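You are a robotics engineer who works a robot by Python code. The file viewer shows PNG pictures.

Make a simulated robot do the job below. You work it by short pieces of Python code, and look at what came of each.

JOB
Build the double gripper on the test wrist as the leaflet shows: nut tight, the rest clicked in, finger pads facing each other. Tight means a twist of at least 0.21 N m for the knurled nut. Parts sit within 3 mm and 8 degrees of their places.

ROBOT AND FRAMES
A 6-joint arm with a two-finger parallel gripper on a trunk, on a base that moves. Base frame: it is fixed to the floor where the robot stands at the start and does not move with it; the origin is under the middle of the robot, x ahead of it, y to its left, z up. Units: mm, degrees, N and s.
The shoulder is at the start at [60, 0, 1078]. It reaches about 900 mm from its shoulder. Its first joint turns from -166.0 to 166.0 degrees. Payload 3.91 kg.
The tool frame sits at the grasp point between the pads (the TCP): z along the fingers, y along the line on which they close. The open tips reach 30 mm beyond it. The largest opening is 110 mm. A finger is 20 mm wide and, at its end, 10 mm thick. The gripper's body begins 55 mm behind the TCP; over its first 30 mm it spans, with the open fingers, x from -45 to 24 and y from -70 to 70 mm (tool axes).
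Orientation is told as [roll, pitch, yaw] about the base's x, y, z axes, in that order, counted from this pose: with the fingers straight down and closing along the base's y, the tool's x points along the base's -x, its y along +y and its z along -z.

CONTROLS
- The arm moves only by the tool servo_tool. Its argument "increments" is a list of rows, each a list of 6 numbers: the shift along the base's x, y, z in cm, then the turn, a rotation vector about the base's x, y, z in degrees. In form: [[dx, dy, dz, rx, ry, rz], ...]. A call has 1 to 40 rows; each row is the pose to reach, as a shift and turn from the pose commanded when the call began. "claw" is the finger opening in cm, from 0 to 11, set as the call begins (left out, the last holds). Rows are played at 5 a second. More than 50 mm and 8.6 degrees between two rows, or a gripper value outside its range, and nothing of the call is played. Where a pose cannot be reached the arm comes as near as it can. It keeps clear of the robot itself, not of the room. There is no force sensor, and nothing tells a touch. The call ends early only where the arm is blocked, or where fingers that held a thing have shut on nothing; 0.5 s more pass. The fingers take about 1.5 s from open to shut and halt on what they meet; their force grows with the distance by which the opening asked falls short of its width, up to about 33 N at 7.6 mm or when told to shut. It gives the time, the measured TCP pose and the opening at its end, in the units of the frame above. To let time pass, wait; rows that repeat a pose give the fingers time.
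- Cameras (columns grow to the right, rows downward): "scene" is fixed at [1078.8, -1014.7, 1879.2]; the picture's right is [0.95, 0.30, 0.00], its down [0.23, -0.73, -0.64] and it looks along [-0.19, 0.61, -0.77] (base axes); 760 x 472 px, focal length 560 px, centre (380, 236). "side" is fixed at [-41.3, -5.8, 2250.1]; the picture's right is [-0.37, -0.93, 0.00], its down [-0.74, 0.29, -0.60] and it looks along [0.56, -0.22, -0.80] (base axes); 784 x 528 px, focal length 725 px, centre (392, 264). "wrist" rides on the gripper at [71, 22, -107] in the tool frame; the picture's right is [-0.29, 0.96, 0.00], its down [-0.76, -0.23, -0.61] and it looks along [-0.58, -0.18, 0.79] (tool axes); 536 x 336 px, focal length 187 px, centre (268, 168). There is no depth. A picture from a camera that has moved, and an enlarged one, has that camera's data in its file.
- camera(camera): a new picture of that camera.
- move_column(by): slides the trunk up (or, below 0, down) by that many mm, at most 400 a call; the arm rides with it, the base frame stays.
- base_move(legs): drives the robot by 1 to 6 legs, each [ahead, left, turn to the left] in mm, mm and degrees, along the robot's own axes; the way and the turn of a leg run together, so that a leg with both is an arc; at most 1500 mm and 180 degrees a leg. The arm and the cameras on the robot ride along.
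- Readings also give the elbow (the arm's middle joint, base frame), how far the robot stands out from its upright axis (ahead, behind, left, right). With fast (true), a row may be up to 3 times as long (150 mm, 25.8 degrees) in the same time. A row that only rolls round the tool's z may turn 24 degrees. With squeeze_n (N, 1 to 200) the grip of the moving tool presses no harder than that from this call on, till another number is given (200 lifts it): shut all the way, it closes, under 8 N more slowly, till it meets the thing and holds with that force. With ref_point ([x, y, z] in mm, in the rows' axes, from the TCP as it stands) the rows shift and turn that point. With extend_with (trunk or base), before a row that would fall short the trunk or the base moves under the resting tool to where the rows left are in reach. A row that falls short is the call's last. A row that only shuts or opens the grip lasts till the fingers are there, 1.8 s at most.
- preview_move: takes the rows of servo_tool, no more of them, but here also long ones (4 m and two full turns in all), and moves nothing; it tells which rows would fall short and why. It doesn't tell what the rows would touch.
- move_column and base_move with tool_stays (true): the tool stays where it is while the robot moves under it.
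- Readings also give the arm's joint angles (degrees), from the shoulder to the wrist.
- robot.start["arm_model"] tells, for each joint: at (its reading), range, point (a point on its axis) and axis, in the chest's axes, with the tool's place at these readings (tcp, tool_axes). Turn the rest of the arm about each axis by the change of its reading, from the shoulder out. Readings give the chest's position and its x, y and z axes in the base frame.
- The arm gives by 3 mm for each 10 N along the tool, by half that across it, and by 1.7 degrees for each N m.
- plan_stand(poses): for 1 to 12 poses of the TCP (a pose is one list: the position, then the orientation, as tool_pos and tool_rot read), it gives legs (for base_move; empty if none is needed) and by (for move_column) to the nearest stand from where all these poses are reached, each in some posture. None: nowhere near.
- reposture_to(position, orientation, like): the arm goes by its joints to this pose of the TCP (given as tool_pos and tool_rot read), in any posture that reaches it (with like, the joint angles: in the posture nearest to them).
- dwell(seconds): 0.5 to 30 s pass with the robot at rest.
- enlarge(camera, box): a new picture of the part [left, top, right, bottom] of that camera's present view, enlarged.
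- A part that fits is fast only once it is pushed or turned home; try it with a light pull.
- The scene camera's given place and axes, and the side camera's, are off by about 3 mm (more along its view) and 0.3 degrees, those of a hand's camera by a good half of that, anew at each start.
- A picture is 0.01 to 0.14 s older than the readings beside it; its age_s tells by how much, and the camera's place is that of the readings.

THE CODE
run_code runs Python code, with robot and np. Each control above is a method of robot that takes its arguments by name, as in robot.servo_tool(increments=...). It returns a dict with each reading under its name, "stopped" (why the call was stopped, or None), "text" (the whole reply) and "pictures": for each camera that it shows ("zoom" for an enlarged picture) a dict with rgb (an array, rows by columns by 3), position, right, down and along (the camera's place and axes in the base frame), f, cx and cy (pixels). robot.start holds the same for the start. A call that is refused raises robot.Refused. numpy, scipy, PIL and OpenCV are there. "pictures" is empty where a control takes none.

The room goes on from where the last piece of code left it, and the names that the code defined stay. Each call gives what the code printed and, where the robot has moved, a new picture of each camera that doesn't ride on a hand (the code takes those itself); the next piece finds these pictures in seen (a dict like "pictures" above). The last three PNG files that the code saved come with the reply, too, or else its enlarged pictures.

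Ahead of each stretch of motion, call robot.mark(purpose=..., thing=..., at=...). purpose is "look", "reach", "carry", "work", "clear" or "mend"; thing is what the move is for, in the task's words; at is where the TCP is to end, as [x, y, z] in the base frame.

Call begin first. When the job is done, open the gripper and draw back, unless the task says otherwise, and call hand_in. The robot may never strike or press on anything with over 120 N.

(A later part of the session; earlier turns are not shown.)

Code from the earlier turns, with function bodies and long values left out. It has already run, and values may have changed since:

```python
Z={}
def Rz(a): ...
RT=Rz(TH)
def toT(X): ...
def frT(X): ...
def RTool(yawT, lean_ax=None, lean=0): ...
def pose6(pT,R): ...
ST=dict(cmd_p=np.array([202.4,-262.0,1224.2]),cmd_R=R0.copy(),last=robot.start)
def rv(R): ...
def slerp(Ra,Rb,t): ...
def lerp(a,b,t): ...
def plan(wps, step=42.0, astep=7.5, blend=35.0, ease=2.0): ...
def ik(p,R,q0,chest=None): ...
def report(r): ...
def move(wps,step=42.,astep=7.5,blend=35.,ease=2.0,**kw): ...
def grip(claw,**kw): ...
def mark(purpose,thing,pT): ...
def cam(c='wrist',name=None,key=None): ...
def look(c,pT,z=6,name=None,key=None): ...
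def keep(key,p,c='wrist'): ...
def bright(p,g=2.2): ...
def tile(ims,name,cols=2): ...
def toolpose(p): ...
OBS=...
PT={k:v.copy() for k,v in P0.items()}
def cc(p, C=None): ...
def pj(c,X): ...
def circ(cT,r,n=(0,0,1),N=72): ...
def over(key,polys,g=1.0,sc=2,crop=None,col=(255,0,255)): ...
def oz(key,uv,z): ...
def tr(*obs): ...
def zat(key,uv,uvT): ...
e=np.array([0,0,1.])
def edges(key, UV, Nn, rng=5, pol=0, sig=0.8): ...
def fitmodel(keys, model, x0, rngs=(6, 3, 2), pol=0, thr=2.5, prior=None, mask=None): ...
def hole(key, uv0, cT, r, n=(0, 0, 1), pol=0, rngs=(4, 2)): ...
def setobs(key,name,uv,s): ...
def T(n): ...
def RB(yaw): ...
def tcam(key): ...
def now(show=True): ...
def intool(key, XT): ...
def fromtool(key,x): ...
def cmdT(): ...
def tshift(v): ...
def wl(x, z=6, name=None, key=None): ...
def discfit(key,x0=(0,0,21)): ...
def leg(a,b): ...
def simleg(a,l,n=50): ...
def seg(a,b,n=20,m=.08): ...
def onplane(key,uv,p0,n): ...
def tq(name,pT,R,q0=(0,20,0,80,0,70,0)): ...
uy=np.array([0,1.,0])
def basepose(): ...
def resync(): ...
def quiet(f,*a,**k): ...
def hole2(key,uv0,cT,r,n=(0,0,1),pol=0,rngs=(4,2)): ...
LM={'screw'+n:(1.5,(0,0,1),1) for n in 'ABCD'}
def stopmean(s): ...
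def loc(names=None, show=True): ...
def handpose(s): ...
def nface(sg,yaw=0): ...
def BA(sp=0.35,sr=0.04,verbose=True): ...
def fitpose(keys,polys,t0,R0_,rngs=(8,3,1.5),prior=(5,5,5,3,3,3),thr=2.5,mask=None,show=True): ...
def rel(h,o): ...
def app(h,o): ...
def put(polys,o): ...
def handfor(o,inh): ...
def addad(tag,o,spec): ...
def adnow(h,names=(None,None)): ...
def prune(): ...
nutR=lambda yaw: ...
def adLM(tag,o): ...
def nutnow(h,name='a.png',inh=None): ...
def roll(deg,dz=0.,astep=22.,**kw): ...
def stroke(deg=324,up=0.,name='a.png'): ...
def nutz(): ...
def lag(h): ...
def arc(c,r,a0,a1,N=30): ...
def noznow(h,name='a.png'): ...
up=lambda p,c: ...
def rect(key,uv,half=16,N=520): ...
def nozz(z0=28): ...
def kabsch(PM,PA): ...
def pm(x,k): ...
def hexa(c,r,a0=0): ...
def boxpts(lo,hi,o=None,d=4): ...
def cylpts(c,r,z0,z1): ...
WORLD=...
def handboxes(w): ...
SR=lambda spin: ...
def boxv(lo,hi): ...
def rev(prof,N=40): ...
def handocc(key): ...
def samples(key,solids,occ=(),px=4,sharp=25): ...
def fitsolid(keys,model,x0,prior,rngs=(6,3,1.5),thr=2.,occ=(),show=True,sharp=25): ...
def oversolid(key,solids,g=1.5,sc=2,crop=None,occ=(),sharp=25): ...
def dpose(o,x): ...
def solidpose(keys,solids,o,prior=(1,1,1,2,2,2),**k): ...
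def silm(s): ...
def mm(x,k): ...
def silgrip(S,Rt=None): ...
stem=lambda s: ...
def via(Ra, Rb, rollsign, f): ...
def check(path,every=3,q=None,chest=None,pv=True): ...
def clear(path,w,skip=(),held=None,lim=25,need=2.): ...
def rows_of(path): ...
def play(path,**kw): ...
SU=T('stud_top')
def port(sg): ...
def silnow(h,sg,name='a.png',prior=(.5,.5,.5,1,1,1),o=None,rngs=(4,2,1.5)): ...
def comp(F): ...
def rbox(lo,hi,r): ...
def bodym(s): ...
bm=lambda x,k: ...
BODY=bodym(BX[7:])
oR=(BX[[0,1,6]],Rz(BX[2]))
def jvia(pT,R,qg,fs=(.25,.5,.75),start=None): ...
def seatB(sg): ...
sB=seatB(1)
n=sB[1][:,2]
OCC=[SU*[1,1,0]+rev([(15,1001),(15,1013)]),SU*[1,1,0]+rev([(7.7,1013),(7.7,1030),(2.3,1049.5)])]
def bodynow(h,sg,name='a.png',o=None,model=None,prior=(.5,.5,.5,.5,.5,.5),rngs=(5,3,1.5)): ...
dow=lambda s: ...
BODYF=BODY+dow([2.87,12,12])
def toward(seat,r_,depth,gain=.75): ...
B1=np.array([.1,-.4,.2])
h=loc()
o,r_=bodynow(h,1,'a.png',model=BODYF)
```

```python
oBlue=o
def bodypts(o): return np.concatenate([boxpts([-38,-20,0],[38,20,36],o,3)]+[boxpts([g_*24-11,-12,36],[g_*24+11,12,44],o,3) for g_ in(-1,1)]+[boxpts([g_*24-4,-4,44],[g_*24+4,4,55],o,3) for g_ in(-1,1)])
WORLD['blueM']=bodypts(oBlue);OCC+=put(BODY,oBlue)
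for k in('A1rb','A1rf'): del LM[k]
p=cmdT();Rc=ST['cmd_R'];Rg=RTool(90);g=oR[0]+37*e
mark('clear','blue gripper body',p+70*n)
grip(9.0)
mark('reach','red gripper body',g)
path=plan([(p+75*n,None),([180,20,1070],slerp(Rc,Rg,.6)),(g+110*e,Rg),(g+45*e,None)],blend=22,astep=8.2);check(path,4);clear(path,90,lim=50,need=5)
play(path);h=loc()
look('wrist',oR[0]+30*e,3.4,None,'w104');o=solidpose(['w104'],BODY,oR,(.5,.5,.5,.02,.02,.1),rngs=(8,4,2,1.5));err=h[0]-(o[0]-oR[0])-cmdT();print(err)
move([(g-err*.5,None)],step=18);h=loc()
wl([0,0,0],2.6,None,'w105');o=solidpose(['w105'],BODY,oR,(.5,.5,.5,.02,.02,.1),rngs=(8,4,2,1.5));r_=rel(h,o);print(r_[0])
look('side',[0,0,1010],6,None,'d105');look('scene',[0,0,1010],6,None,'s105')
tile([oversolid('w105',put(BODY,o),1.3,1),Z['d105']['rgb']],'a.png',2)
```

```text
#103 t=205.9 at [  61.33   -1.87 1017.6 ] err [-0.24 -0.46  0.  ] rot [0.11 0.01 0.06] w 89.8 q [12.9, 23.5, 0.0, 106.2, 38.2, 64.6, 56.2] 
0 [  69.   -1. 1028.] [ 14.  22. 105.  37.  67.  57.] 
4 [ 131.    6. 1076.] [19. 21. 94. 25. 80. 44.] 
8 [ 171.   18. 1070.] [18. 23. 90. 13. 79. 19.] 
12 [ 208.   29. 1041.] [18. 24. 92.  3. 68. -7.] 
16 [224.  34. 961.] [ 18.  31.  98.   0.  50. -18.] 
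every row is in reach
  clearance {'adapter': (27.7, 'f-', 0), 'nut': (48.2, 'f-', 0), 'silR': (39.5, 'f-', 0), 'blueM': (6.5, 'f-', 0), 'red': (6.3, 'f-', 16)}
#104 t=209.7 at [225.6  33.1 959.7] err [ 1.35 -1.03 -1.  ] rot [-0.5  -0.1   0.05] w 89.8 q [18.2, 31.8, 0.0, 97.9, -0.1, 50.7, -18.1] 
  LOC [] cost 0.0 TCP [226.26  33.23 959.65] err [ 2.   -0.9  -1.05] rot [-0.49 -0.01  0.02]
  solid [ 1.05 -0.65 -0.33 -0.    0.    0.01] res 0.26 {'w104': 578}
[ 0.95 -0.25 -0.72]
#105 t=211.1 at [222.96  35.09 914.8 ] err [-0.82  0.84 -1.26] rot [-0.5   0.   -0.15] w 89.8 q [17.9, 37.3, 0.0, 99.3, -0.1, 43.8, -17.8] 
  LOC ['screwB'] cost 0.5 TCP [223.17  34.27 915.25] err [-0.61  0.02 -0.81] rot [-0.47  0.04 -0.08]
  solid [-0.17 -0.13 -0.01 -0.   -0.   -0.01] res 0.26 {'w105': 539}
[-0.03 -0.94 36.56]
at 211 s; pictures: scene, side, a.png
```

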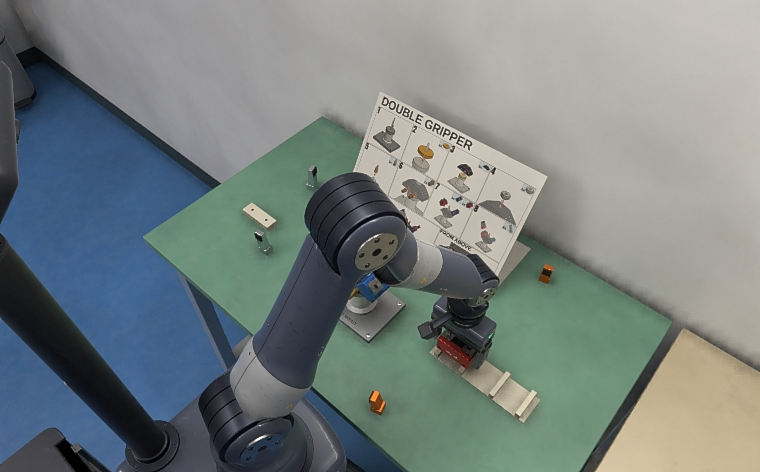

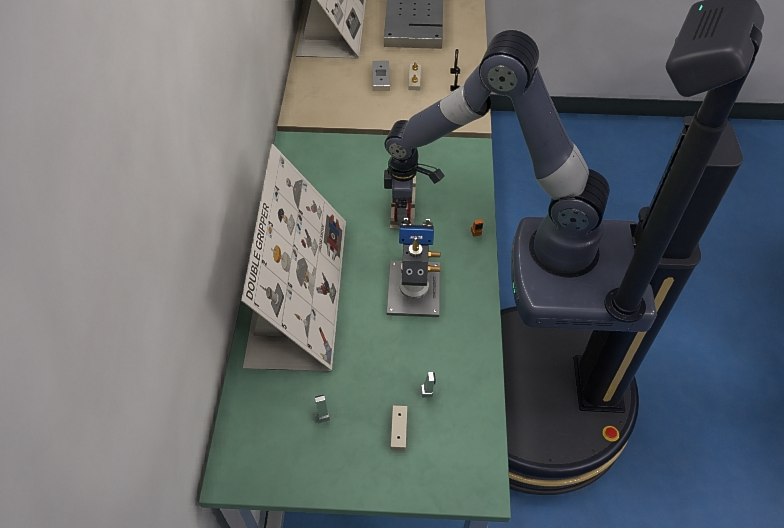

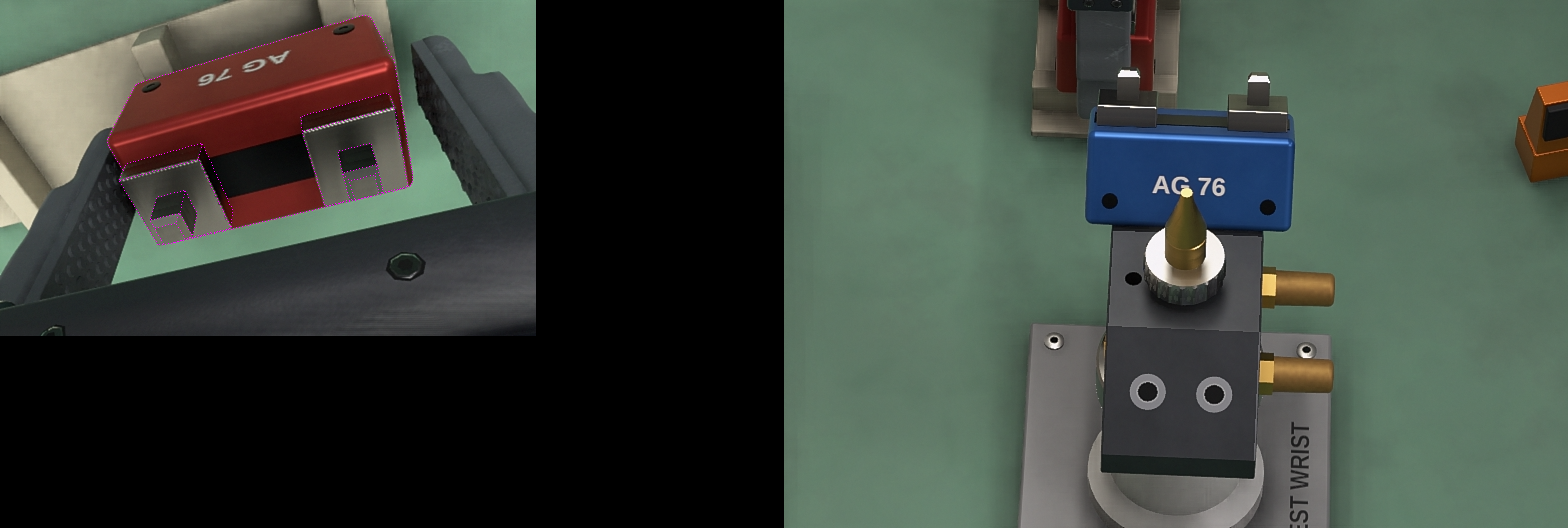

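```python
NT=zat('d105',hole('d105',None,SU+23.2*e,2.03,e,-1,(3,1.5)),SU);print(NT)
PT['ntip']=frT(np.r_[SU[:2],NT[2]]);setobs('d105','ntip',hole('d105',None,NT,2.03,e,-1,(2,1.5)),.5);setobs('s71','ntip',hole('s71',None,NT,2.03,e,0,(2,1.2)),.6);print(tr(*[(o_[0],o_[2]) for o_ in OBS if o_[1]=='ntip']))
grip(0,squeeze_n=200);h=loc();wl([0,0,0],2.6,None,'w106');o=solidpose(['w106'],BODY,app(h,(r_[0]*[1,0,1],r_[1])),(.5,.5,.5,.3,.3,.3),rngs=(6,3,1.5));BH=rel(h,o);print(BH[0])
del WORLD['red'];WORLD['rack']=boxpts([174,6,860],[404,62,879],d=6)
sB=seatB(-1);n=sB[1][:,2];t,R=handfor((sB[0]+19*n,sB[1]),BH);p=cmdT();Rc=ST['cmd_R'];Rg=RT@R
mark('carry','red gripper body',t-19*n)
path=plan([(p+60*e,None),([185,25,1125],slerp(Rc,Rg,.3)),([-20,0,1138],slerp(Rc,Rg,.78)),(t+62*n,Rg),(t,None)],blend=40,astep=8,step=38);check(path,4);clear(path,76,['rack'],held=([-21,-38,-20],[21,38,50]),lim=50,need=4)
clear(path[:-3],76,['rack','table'],held=([-21,-38,-20],[21,38,50]),lim=60,need=18)
play(path);h=loc();o,r_=bodynow(h,-1,'a.png',model=BODYF)
```

```text
hole d105 [402.76 192.72   2.1 ] res 0.10 73
[  -0.56   -0.73 1049.03]
  hole d105 [402.77 192.72   2.11] res 0.02 73
  hole s71 [382.59 109.64   1.96] res 0.06 73
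(array([  -0.69,   -0.72, 1049.21]), array([0.02, 0.02]))
#106 t=212.2 at [223.9   33.98 916.1 ] err [ 0.12 -0.28  0.04] rot [-0.2   0.3  -0.15] w 76.1 q [18.0, 37.2, 0.0, 99.4, 0.3, 43.6, -18.2] 
  LOC ['screwB'] cost 0.0 TCP [223.03  34.41 915.73] err [-0.75  0.16 -0.33] rot [-0.15  0.29 -0.1 ]
  solid [ 0.1  -0.66 -0.73 -0.23 -0.13 -0.05] res 0.28 {'w106': 523}
[ 0.63 -0.1  37.29]
0 [224.  34. 928.] [ 18.  35. 100.   0.  45. -18.] 
4 [ 202.   29. 1058.] [ 12.  22.  92.  -6.  69. -24.] 
8 [ 109.   16. 1130.] [ -7.  17.  87. -15.  86. -32.] 
12 [ -27.    0. 1129.] [-32.  23.  82. -22.  95. -37.] 
16 [ -82.   -1. 1040.] [-41.  34.  85. -26.  87. -42.] 
17 [ -75.   -1. 1031.] [-40.  35.  86. -26.  85. -41.] 
every row is in reach
  clearance {'table': (18.1, 'held', 0), 'blueM': (44.9, 'held', 9), 'nozzle': (23.3, 'held', 17), 'adapter': (6.1, 'held', 17), 'nut': (13.0, 'held', 17), 'wrist': (32.9, 'held', 17), 'silL': (23.1, 'held', 17), 'silR': (49.4, 'held', 17)}
  clearance {'blueM': (44.9, 'held', 9), 'nozzle': (31.3, 'held', 11), 'nut': (57.4, 'held', 14)}
#107 t=216.8 at [ -75.22   -2.6  1031.6 ] err [-0.65 -1.15  1.07] rot [ 0.03 -0.04 -0.07] w 76.1 q [-39.8, 34.4, 0.0, 86.2, -26.1, 84.6, -41.5] 
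  LOC [] cost 0.0 TCP [ -75.41   -2.72 1030.98] err [-0.84 -1.26  0.45] rot [-0.05  0.03 -0.09]
  solid [ 0.16  0.07  0.21 -0.11 -0.22  0.13] res 0.40 {'wB107': 534, 'sN': 344}
  in hand [ 0.88 -0.17 37.22] off seat [-1.25  0.2  19.92] rot [-0.2   0.11  0.13]
at 217 s; pictures: scene, side, a.png
```

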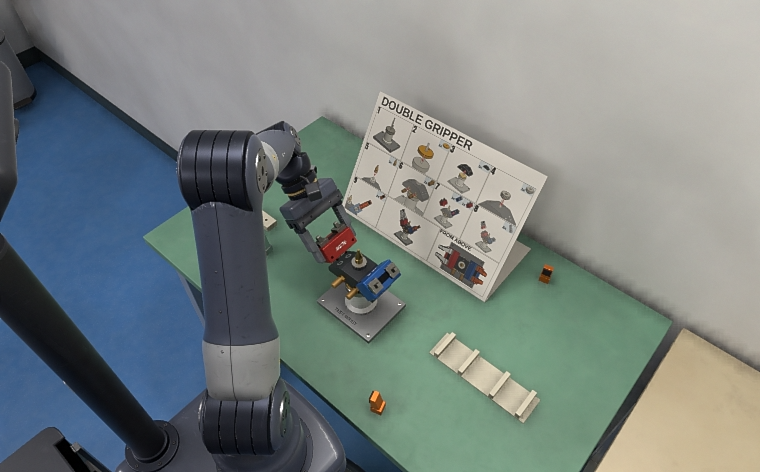

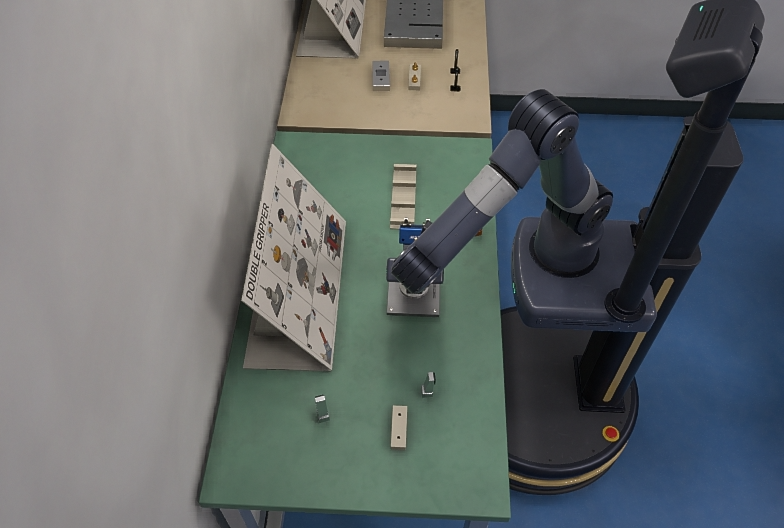

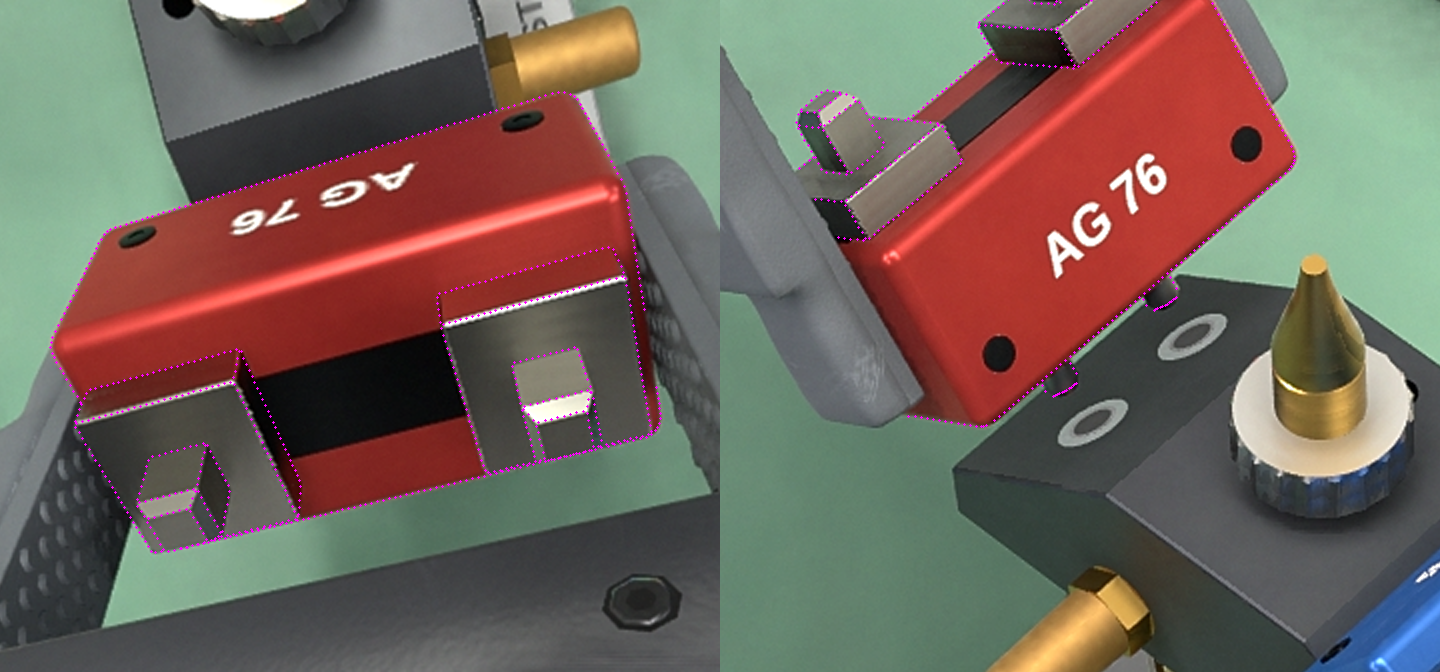

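```python
PT['ntip']=frT(tr(*[(o_[0],o_[2]) for o_ in OBS if o_[1]=='ntip'])[0]);LM['ntip']=(2.03,e,0)
x=fitmodel(['s56','d56'],lambda x,k:[circ(x,14.27)],[SU[0],SU[1],1012.6],(3,1.5));print(x);PT['nutc']=frT(x[0]);LM['nutc']=(14.27,e,0)
for k in('s56','d56'): setobs(k,'nutc',hole(k,None,x[0],14.27,e,0,(2,1.5)),.4)
sc_=lambda x,ob:put([circ([g_*x[0],x[1],x[2]],x[3],uy) for g_ in(-1,1)],ob)
x=fitmodel(['d105','wB102'],lambda x,k:sc_(x,oBlue),[29.5,-20.5,8,3],(6,3,1.5));print(x);SCR=x[0]
def bodyLM(tag,ob,keys):
    for g_ in(-1,1):
        nm=tag+str(g_);c=ob[0]+ob[1]@np.array([g_*SCR[0],SCR[1],SCR[2]]);PT[nm]=frT(c);LM[nm]=(SCR[3],ob[1][:,1],1)
        for k in keys: setobs(k,nm,hole(k,None,c,SCR[3],ob[1][:,1],1,(2,1.5)),.5)
bodyLM('bs',oBlue,['d105'])
h=loc();o,r_=bodynow(h,-1,'a.png',model=BODYF);BH=rel(h,o)
move([(toward(sB,r_,14.),None)],step=4);h=loc();o,r_=bodynow(h,-1,'a.png',model=BODYF);B1=h[0]-cmdT()
if np.hypot(*r_[0][:2])<.8:
    mark('work','red gripper body',h[0]-r_[0][2]*n)
    move([(toward(sB,r_,r_[0][2]-.6),None),(toward(sB,r_,1),None)],step=3,blend=.3);h=loc();o,r_=bodynow(h,-1,'b.png',model=BODYF)
```

```text
(array([  -0.56,   -1.09, 1013.13]), 0.228055940326983, 146)
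  hole s56 [386.02 180.02  14.33] res 0.22 73
  hole d56 [402.29 221.75  14.35] res 0.05 73
(array([ 29.  , -19.92,   9.67,   2.95]), 0.22641811678138196, 292)
  hole d105 [325.81 201.1    2.95] res 0.03 73
  hole d105 [483.75 207.58   2.92] res 0.03 73
  LOC ['ntip', 'bs-1', 'bs1'] cost 4.8 TCP [ -75.45   -2.17 1030.93] err [-0.88 -0.72  0.4 ] rot [-0.04  0.04 -0.06]
  solid [ 0.21  0.01  0.   -0.06 -0.45  0.09] res 0.30 {'wB107': 513, 'sN': 343}
  in hand [ 0.8  -0.11 37.41] off seat [-0.75  0.35 19.71] rot [-0.41  0.06  0.08]
#108 t=218.0 at [ -71.45   -0.25 1025.9 ] err [-0.37  0.65 -0.1 ] rot [ 0.03 -0.04 -0.07] w 76.1 q [-39.3, 34.6, 0.0, 86.7, -26.4, 83.8, -41.5] 
  LOC ['ntip', 'bs-1', 'bs1'] cost 3.3 TCP [ -71.25   -0.51 1026.22] err [-0.17  0.39  0.22] rot [-0.04  0.03 -0.05]
  solid [-0.03 -0.04  0.12 -0.06  0.03 -0.01] res 0.34 {'wB108': 512, 'sN': 344}
  in hand [ 0.85 -0.07 37.3 ] off seat [ 0.89 -0.45 13.56] rot [-0.4   0.11  0.11]
at 218 s; pictures: scene, side, a.png
```

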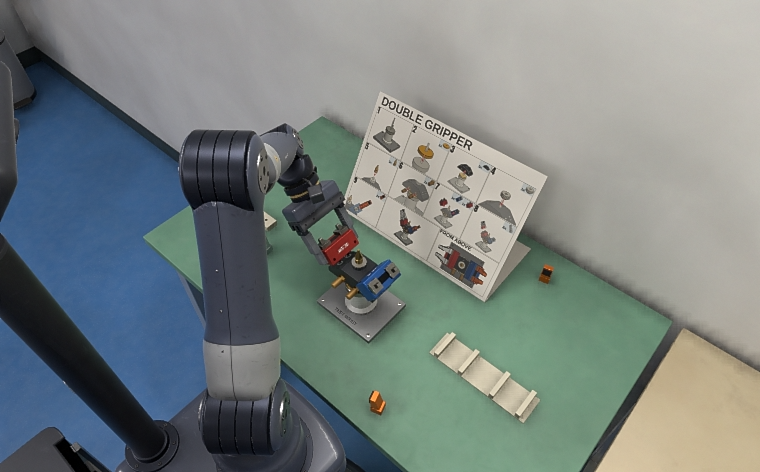

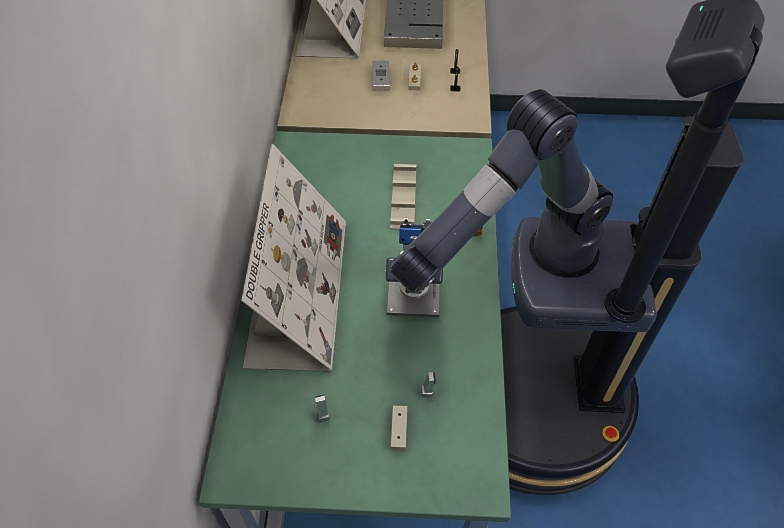

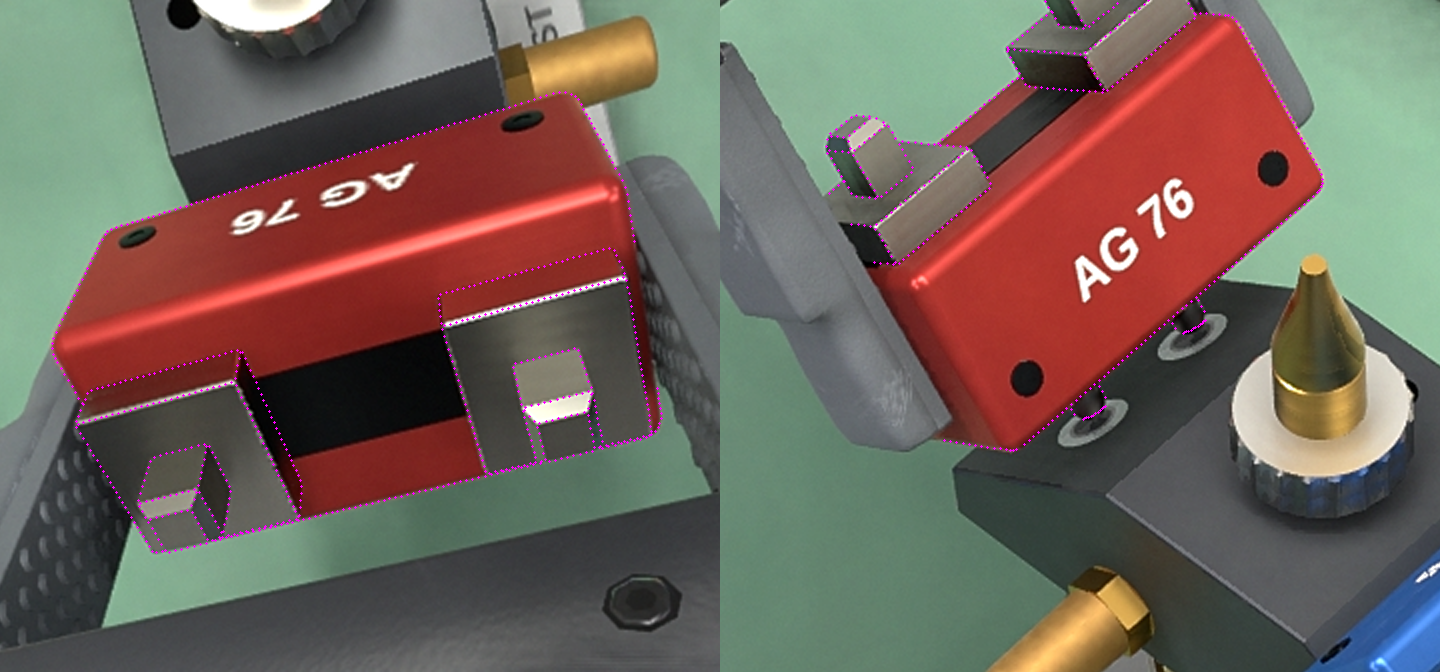

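```python
mark('work','red gripper body',h[0]-r_[0][2]*n)
B1=np.array([-.5,-.15,.3])
move([(toward(sB,r_,r_[0][2]-.5,.65),None),(toward(sB,r_,1.5,.65),None)],step=3,blend=.3);h=loc();o,r_=bodynow(h,-1,'a.png',model=BODYF)
if r_[0][2]<5:
    move([(h[0]-(r_[0][2]-.5)*n-B1+comp(-28*n),None)],step=3);h=loc();o,r_=bodynow(h,-1,'a.png',model=BODYF,rngs=(8,4,2,1.5))
    if r_[0][2]<.9:
        BH=rel(h,o);move([(h[0]-B1+comp(9*n),None)],step=5);h=loc();o,r_=bodynow(h,-1,'a.png',model=BODYF)
```

```text
#109 t=219.6 at [ -64.9    -2.14 1016.5 ] err [-0.51 -0.64  0.54] rot [ 0.03 -0.14 -0.07] w 76.1 q [-38.8, 34.9, 0.0, 88.3, -26.8, 81.8, -41.0] 
  LOC ['ntip', 'bs-1', 'bs1'] cost 7.7 TCP [ -64.82   -1.82 1016.37] err [-0.42 -0.32  0.41] rot [ 0.03 -0.03  0.03]
  solid [ 0.01  0.01 -0.07  0.01  0.09 -0.05] res 0.25 {'wB109': 512, 'sN': 322}
  in hand [ 0.77 -0.13 37.47] off seat [-0.28 -0.02  1.63] rot [-0.39 -0.02  0.06]
#110 t=221.0 at [ -64.58   -0.9  1014.6 ] err [-5.75  0.8   6.32] rot [ 0.11 -0.04 -0.01] w 76.1 q [-38.5, 34.9, 0.0, 88.6, -26.9, 81.3, -41.2] 
  LOC ['bs-1', 'bs1'] cost 9.9 TCP [ -63.85   -1.51 1015.31] err [-5.02  0.19  7.03] rot [0.08 0.02 0.02]
  solid [-0.09 -0.05  0.22 -0.1   0.09 -0.04] res 0.31 {'wB110': 510, 'sN': 319}
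  in hand [ 0.86 -0.06 37.18] off seat [-0.02 -0.25  0.5 ] rot [-0.34  0.03  0.09]
#111 t=222.2 at [ -64.58   -0.9  1014.6 ] err [ 0.32  0.45 -2.62] rot [0.11 0.06 0.09] w 76.1 q [-38.7, 34.8, 0.0, 88.6, -26.9, 81.5, -41.0] 
  LOC ['bs-1', 'bs1'] cost 9.7 TCP [ -63.86   -1.54 1015.4 ] err [ 1.05 -0.18 -1.81] rot [0.09 0.08 0.06]
  solid [-0.   -0.02 -0.06 -0.02 -0.03 -0.07] res 0.27 {'wB111': 511, 'sN': 320}
  in hand [ 0.82 -0.04 37.23] off seat [-0.04 -0.23  0.53] rot [-0.31  0.05  0.08]
at 222 s; pictures: scene, side, a.png
```

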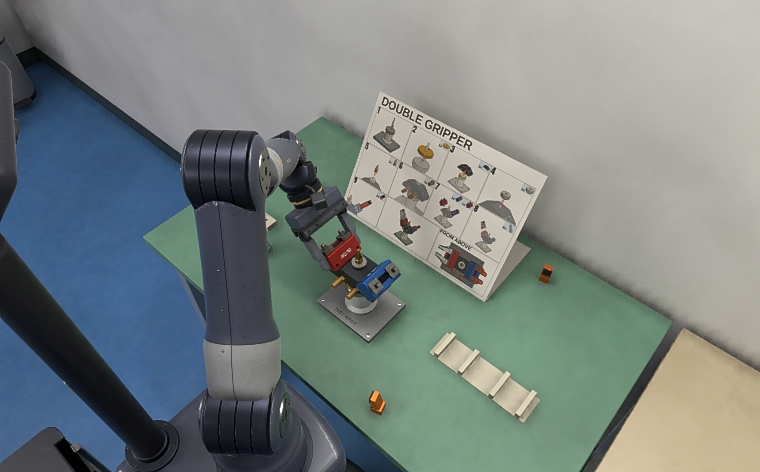

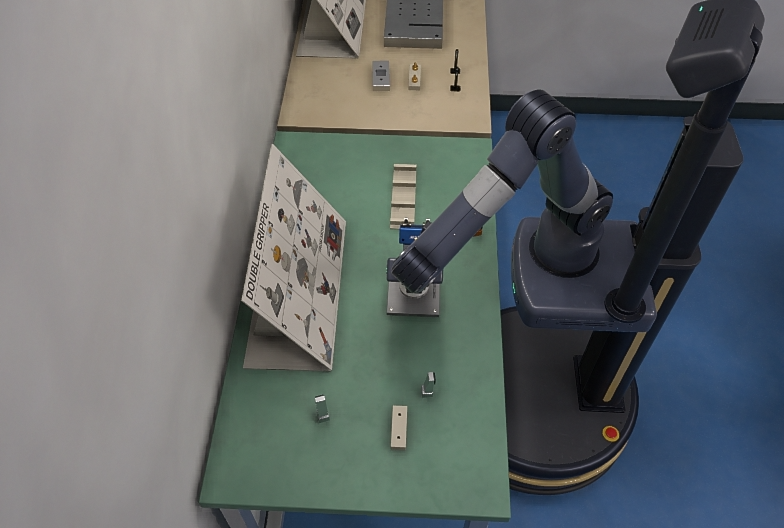

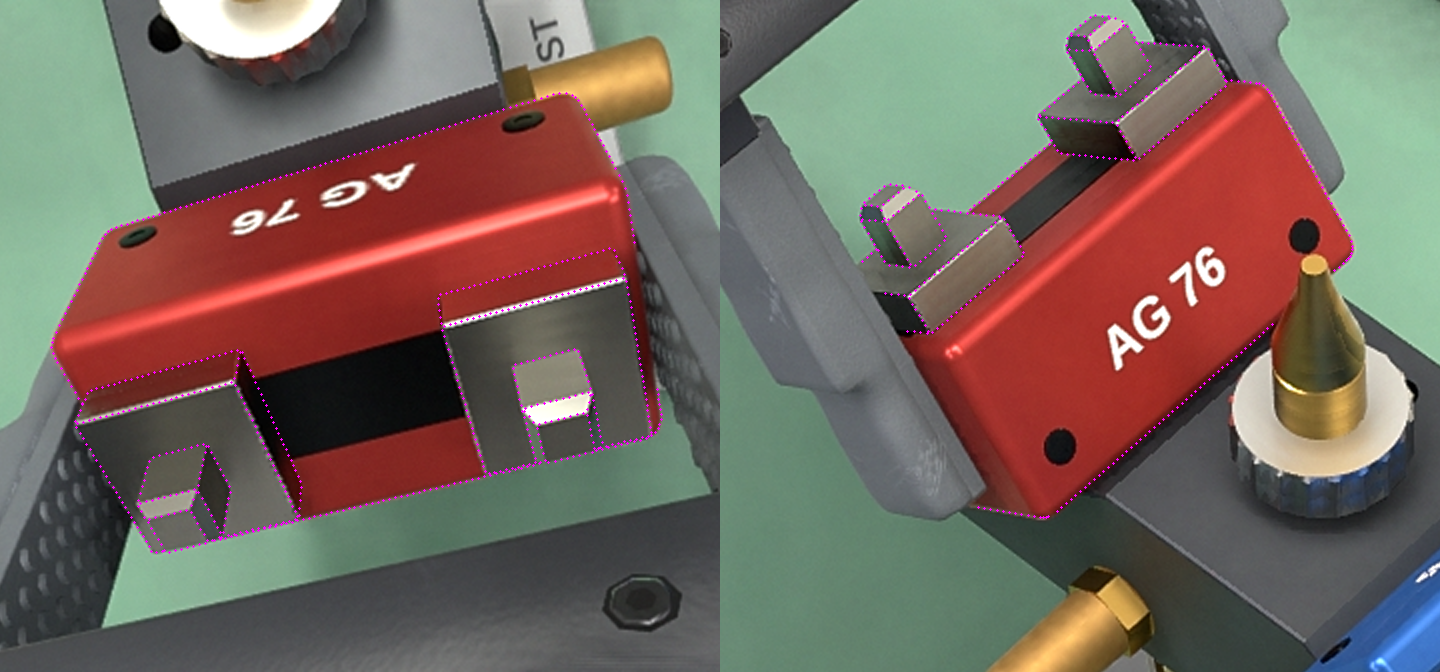

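```python
oRed=o;WORLD['redM']=bodypts(oRed);OCC+=put(BODY,oRed);Z['s111']=Z['sN']
for k in('A1lb','A1lf'): del LM[k]
bodyLM('rs',oRed,['s111','wB111'])
print(T('g2top'))
top=[oz('w10_g2',(u-536,v-336),T('g2top')[2]) for u,v in((894,512),(942,488),(940,553),(893,575))];print(top)
for nm,obs in {'baseT_pad_front':(('w10_g2',(717-536,453-336)),('s_d',(404,305.5))),'baseT_back_front':(('w10_g2',(805-536,407-336)),('s_d',(358.5,294))),'baseT_pad_rear':(('w10_g2',(719-536,516-336)),('s_d',(426,277))),'baseB':(('w10_g2',(669-536,438-336)),('s_d',(407,335))),'padlow':(('w10_g2',(808-536,499-336)),('s_d',(405,246))),'padhigh':(('w10_g2',(874-536,520-336)),('s_d',(402,214)))}.items(): print(nm,tr(*obs))
look('scene',[175,-150,885],6,None,'s_o1');look('side',[175,-150,885],6,None,'d_o1');look('scene',[262,318,885],6,None,'s_o2')
for nm,obs in {'top1':(('s_o',(334,235)),('d_g',(680,428))),'top2':(('s_o',(360,180)),('d_g',(635,437))),'top3':(('s_o',(388,191)),('d_g',(629,419))),'top4':(('s_o',(362,247)),('d_g',(675,411))),'b1':(('s_o',(335,279)),('d_g',(675,477))),'b3':(('s_o',(425,247)),('d_g',(609,450)))}.items(): print(nm,tr(*obs))
print([oz('s_n',uv,909.5) for uv in((162,70),(215,90),(223,72),(171,52))])
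tile([bright(Z[k],1.3) for k in('w15_g1','w71_g1')],'a.png')
```

```text
hole s111 [370.09 291.52   3.01] res 0.22 73
  hole wB111 [351.74  61.42   2.99] res 0.17 73
  hole s111 [492.24 186.29   3.04] res 0.04 73
  hole wB111 [159.16 118.89   3.01] res 0.23 73
[-325.7   177.88  931.27]
[array([-318.15,  170.94,  931.27]), array([-327.02,  167.55,  931.27]), array([-333.7 ,  185.47,  931.27]), array([-324.62,  188.68,  931.27])]
baseT_pad_front (array([-316.27,  168.64,  879.79]), array([0.03, 0.03]))
baseT_back_front (array([-337.72,  162.66,  877.29]), array([0.22, 0.22]))
baseT_pad_rear (array([-324.47,  189.06,  876.84]), array([0.7, 0.7]))
baseB (array([-317.59,  169.2 ,  860.94]), array([0.03, 0.03]))
padlow (array([-315.17,  172.38,  911.94]), array([0.15, 0.15]))
padhigh (array([-312.59,  170.93,  932.82]), array([0.01, 0.01]))
top1 (array([ 171.02, -161.69,  909.  ]), array([0.2, 0.2]))
top2 (array([ 165.29, -143.49,  909.1 ]), array([0.21, 0.21]))
top3 (array([ 174.18, -140.99,  909.8 ]), array([0.02, 0.02]))
top4 (array([ 179.84, -159.48,  909.35]), array([0.23, 0.23]))
b1 (array([ 171.27, -162.6 ,  877.97]), array([0.01, 0.01]))
b3 (array([ 185.11, -136.12,  876.95]), array([0.12, 0.12]))
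[array([251.81, 303.14, 909.5 ]), array([270.54, 307.79, 909.5 ]), array([268.61, 316.65, 909.5 ]), array([250.07, 312.25, 909.5 ])]
at 222 s; pictures: a.png
```

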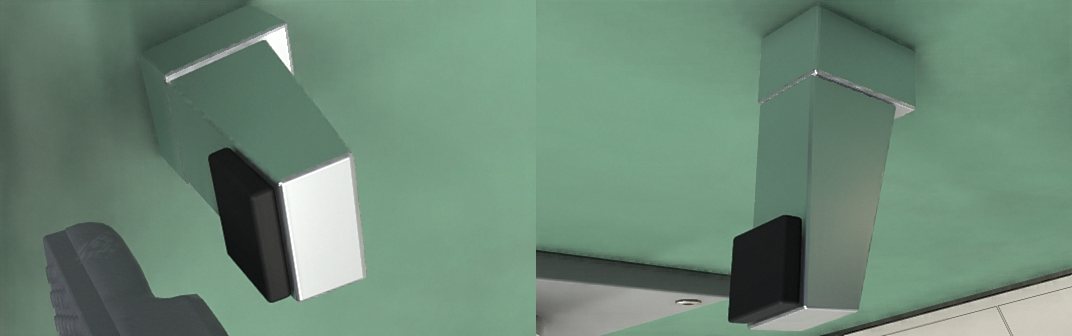

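```python
def fingm(s):
    bx,by,bh,cx0,cy0,cx1,cy1,H,pt,py,p0,p1=s
    col=np.array([[x,y,z] for z,xs,yy in((bh,(cx0,bx),cy0),(H,(cx1,bx),cy1)) for x in xs for y in(-yy,yy)],float)
    return [boxv([-bx,-by,0],[bx,by,bh]),col,boxv([bx,-py,H-p0],[bx+pt,py,H-p1])]
ZT=859.7
def fpose(x): return np.array([x[0],x[1],ZT]),Rz(x[2])
def init(top,az): return list(top[:2]-6*Rz(az)[:2,0])+[az]
K1=['s_ad','d_ad','w15_g1','w71_g1','w4_ad'];K2=['s_d','d_d','w4_g2','w10_g2','s4']
def fm(x,k): 
    o=fpose(x[:3] if k in K1 else x[3:6]);return put(fingm(x[7:]),(o[0]+x[6]*e,o[1]))
x0=np.array(init(T('g1top'),-86)+init(T('g2top'),20)+[0,11,11,18,-7,11,1,10,72,3,9,20,2])
xg=fitsolid(K1+K2,fm,x0,np.r_[1,1,3,1,1,3,.5,np.ones(12)],(7,4,2.5,1.5),thr=1.5)
K3=['s_o','d_g','s_o1','d_o1'];K4=['s_n','s_o2']
def fo(x,k): 
    o=fpose(x[:3] if k in K3 else x[3:6]);return put(fingm(x[7:]),(o[0]+x[6]*e,o[1]))
x0=np.array(init(np.array([172.6,-151.4]),196)+init(np.array([260.3,310]),-77)+[xg[6],11,11,18,-7,11,1,10,50,3,9,20,2])
xo=fitsolid(K3+K4,fo,x0,np.r_[1,1,3,1,1,3,.2,np.ones(12)],(7,4,2.5,1.5),thr=1.5)
def crop(k,M,g=1.4,hw=150,hh=150):
    c=pj(cc(Z[k]),frT(np.concatenate(M))).mean(0).astype(int);H_,W_=Z[k]['rgb'].shape[:2];x_=int(np.clip(c[0]-hw,0,W_-2*hw));y_=int(np.clip(c[1]-hh,0,H_-2*hh))
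    return oversolid(k,M,g,2,(x_,y_,x_+2*hw,y_+2*hh))
tile([crop(k,fm(xg,k)) for k in('w71_g1','w10_g2','s_d')]+[crop(k,fo(xo,k)) for k in('s_o1','d_o1','s_o2')],'a.png',3)
```

```text
solid [-265.35  -36.74  -81.86 -331.31  175.81   19.77    0.1    10.65   10.71   17.94   -6.54    9.99    1.2     9.64   71.62    3.63    8.82   19.39
    0.86] res 0.39 {'s_ad': 241, 'd_ad': 212, 'w15_g1': 484, 'w71_g1': 371, 'w4_ad': 342, 's_d': 226, 'd_d': 231, 'w4_g2': 292, 'w10_g2': 430, 's4': 224}
  solid [ 178.32 -149.56  196.76  258.72  315.99  -75.56    0.1    10.7    10.85   18.04   -6.59    9.82    1.44    9.83   49.64    3.78    8.89   19.37
    1.14] res 0.23 {'s_o': 226, 'd_g': 196, 's_o1': 226, 'd_o1': 68, 's_n': 203, 's_o2': 203}
at 222 s; pictures: a.png
```

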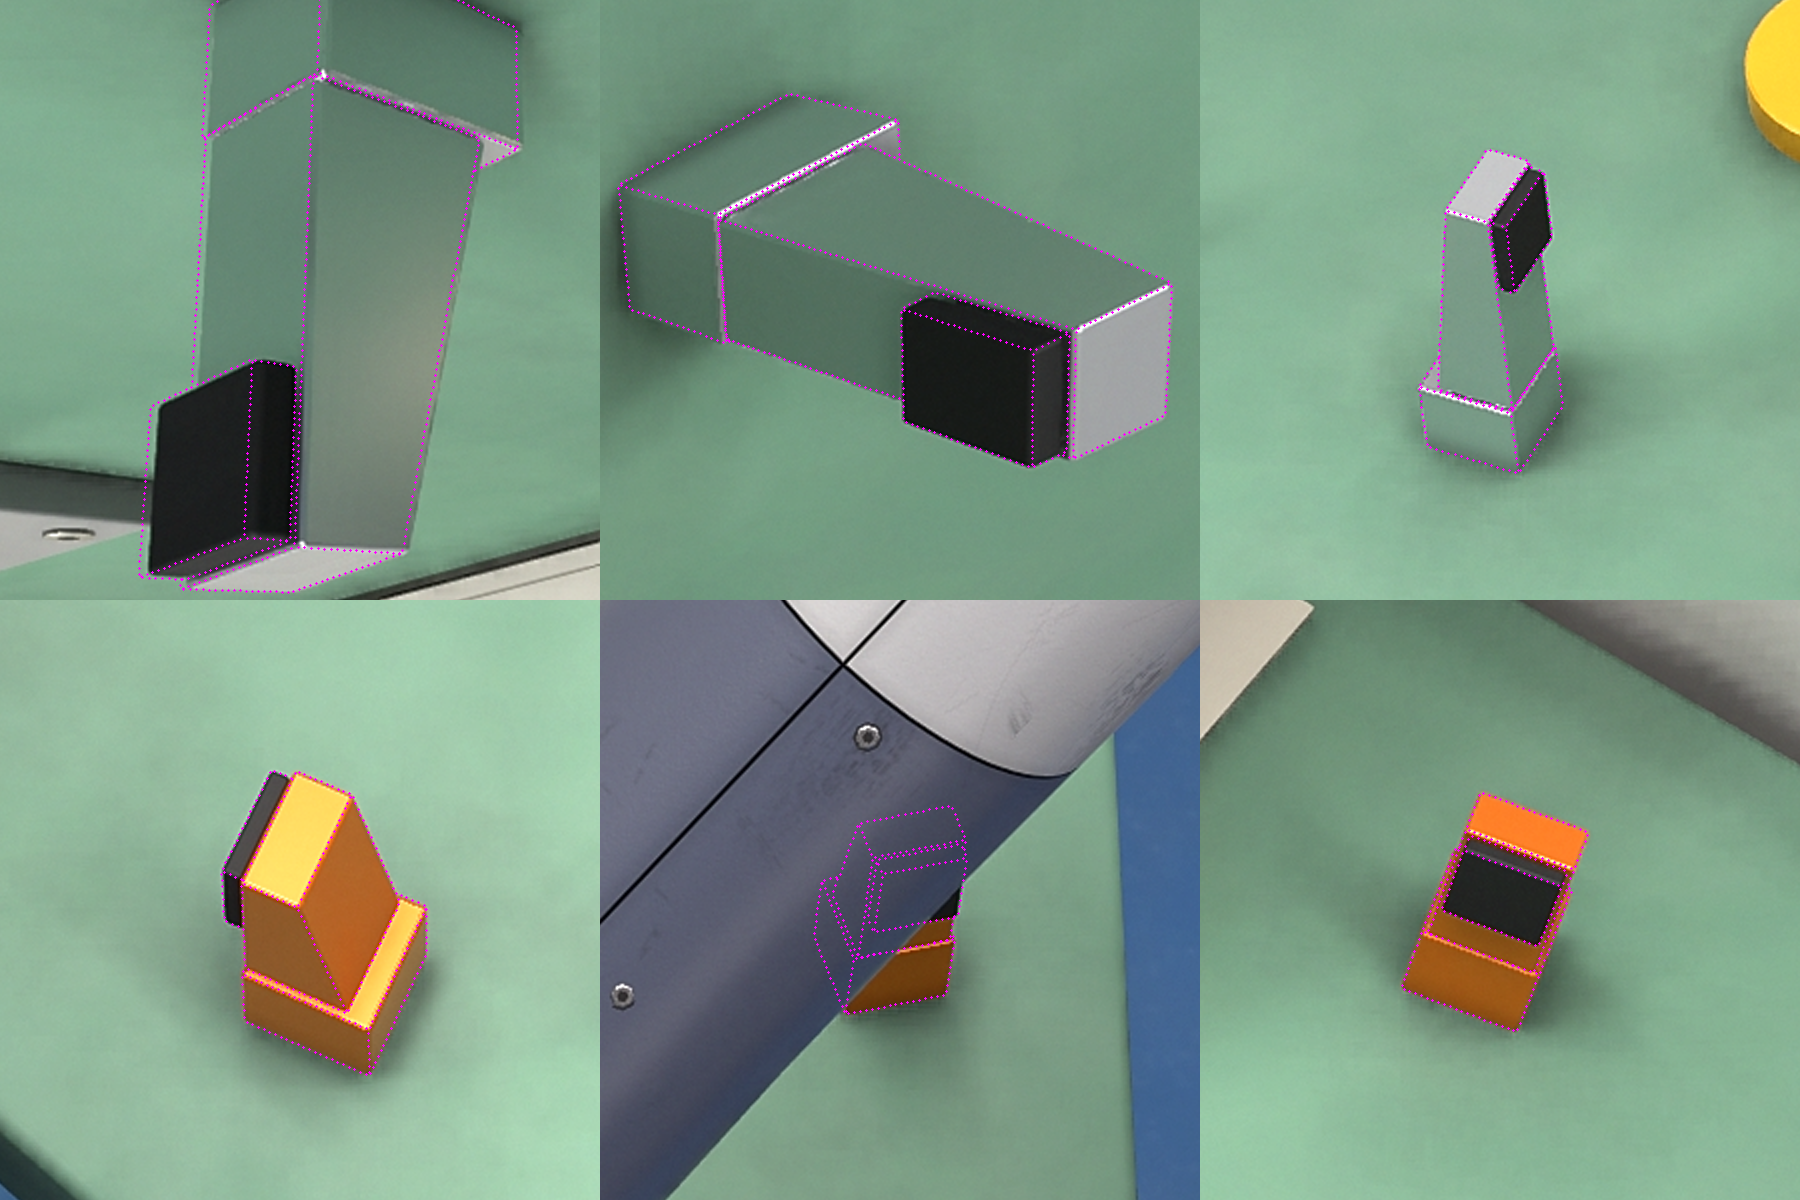

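```python
GM=fingm(xg[7:]);OM=fingm(xo[7:])
fp=lambda x,dz:(fpose(x)[0]+dz*e,fpose(x)[1])
FP={'g1':fp(xg[:3],xg[6]),'g2':fp(xg[3:6],xg[6]),'o1':fp(xo[:3],xo[6]),'o2':fp(xo[3:6],xo[6])}
def fingpts(o,H): return np.r_[boxpts([-11,-11,0],[11,11,18],o,3),boxpts([-6,-10,18],[11,10,H],o,3),boxpts([11,-9,H-20],[14.5,9,H],o,3)]
for k in FP: WORLD[k]=fingpts(FP[k],72 if k[0]=='g' else 50)
prune();BA(sr=.06,verbose=['stud_top','ntip','bs1','bs-1','rs1','rs-1'])
p=cmdT();Rc=ST['cmd_R'];Rg=RTool(xg[2]+180);g=FP['g1'][0]+35.5*e
mark('clear','red gripper body',p+65*n)
grip(8.8)
path=plan([(p+65*n,None)],step=30);check(path,9);clear(path,88);play(path)
mark('reach','first grey finger',g)
path=plan([([-200,-22,1062],slerp(Rc,Rg,.7)),(g+115*e,Rg),(g,None)],blend=25,astep=8.2,step=34,ease=3);check(path,4);clear(path,38,lim=50,need=5)
play(path,claw=3.8);h=loc()
wl([0,0,10],3.6,None,'wg1');o=solidpose(['wg1'],GM,FP['g1'],(.5,.5,.3,.02,.02,.3),rngs=(8,4,2,1.5),thr=1.5);r_=rel(h,o);print(r_[0],rv(r_[1]@np.diag([1,-1,-1])))
look('scene',[0,0,1010],6,None,'s114');look('side',[0,0,1010],6,None,'d114')
tile([oversolid('wg1',put(GM,o),1.4,2),Z['s114']['rgb']],'a.png',2) if False else tile([oversolid('wg1',put(GM,o),1.4,2)],'a.png',1)
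tile([Z['s114']['rgb'],Z['d114']['rgb']],'b.png')
```

```text
cost 284.25504320207676 dof 649
scene [-1.12  2.87  0.96 -0.1  -0.13  0.24] +- [0.49 0.66 0.54 0.03 0.02 0.02]
side [-1.44  1.92  0.34  0.01 -0.03 -0.1 ] +- [0.8  0.83 0.68 0.03 0.03 0.02]
wrist [ 0.46  0.46  0.68 -0.14 -0.04  0.14] +- [0.06 0.08 0.15 0.01 0.01 0.02]
pad [ 9.74  0.88 29.85] +- [0.09 0.1  0.19]
stop rms [0.4  0.34 0.32 0.03 0.03 0.04]
bs-1 [  29.47   27.26 1005.19] +- [0.5  0.12 0.63]
bs1 [  28.93  -30.61 1005.64] +- [1.63 0.88 2.54]
ntip [  -0.82   -0.62 1049.03] +- [0.15 0.11 0.22]
rs-1 [ -31.31  -30.41 1004.56] +- [0.15 0.16 0.3 ]
rs1 [ -31.09   27.64 1004.54] +- [0.14 0.23 0.35]
stud_top [  -0.59   -1.05 1026.18] +- [0.07 0.07 0.14]
#112 t=222.8 at [ -64.99   -0.97 1017.3 ] err [-0.08  0.38  0.08] rot [-0.38 -0.24  0.04] w 87.6 q [-38.8, 35.0, 0.0, 88.1, -26.9, 82.2, -41.3] 
0 [ -69.   -1. 1023.] [-39.  35.  87. -27.  83. -41.] 
4 [-102.   -1. 1070.] [-42.  34.  80. -25.  92. -43.] 
every row is in reach
  clearance {'adapter': (23.3, 'f-', 0), 'redM': (5.8, 'f+', 0)}
#113 t=224.3 at [-101.13   -0.3  1070.6 ] err [1.08 0.93 0.15] rot [-0.38 -0.24  0.04] w 87.6 q [-42.2, 33.7, 0.0, 79.5, -25.1, 92.5, -43.0] 
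0 [-105.   -2. 1070.] [-42.  34.  79. -24.  93. -41.] 
4 [-147.  -11. 1067.] [-42.  35.  75. -13.  92. -18.] 
8 [-201.  -22. 1058.] [-44.  34.  76.  -3.  82.  12.] 
12 [-265.  -37.  979.] [-49.  39.  81.   0.  60.  41.] 
16 [-265.  -37.  895.] [-49.  47.  84.   0.  49.  41.] 
every row is in reach
  clearance {'redM': (20.5, 'f-', 0), 'g1': (8.0, 'f-', 16), 'block': (35.3, 'f+', 16), 'table': (5.3, 'f+', 16)}
#114 t=228.0 at [-264.23  -37.15  894.9 ] err [ 1.12 -0.41 -0.4 ] rot [-0.01  0.1  -0.19] w 37.4 q [-49.2, 47.5, 0.0, 84.0, 0.1, 48.4, 41.2] 
  LOC ['screwA', 'screwD'] cost 4.1 TCP [-265.34  -36.97  895.01] err [ 0.01 -0.23 -0.3 ] rot [ 0.02  0.07 -0.16]
  solid [ 0.15 -0.2   0.5  -0.01  0.01  0.25] res 0.41 {'wg1': 451}
[ 0.01 -0.18 34.7 ] [ 0.05  0.04 -0.41]
at 228 s; pictures: scene, side, a.png, b.png
```

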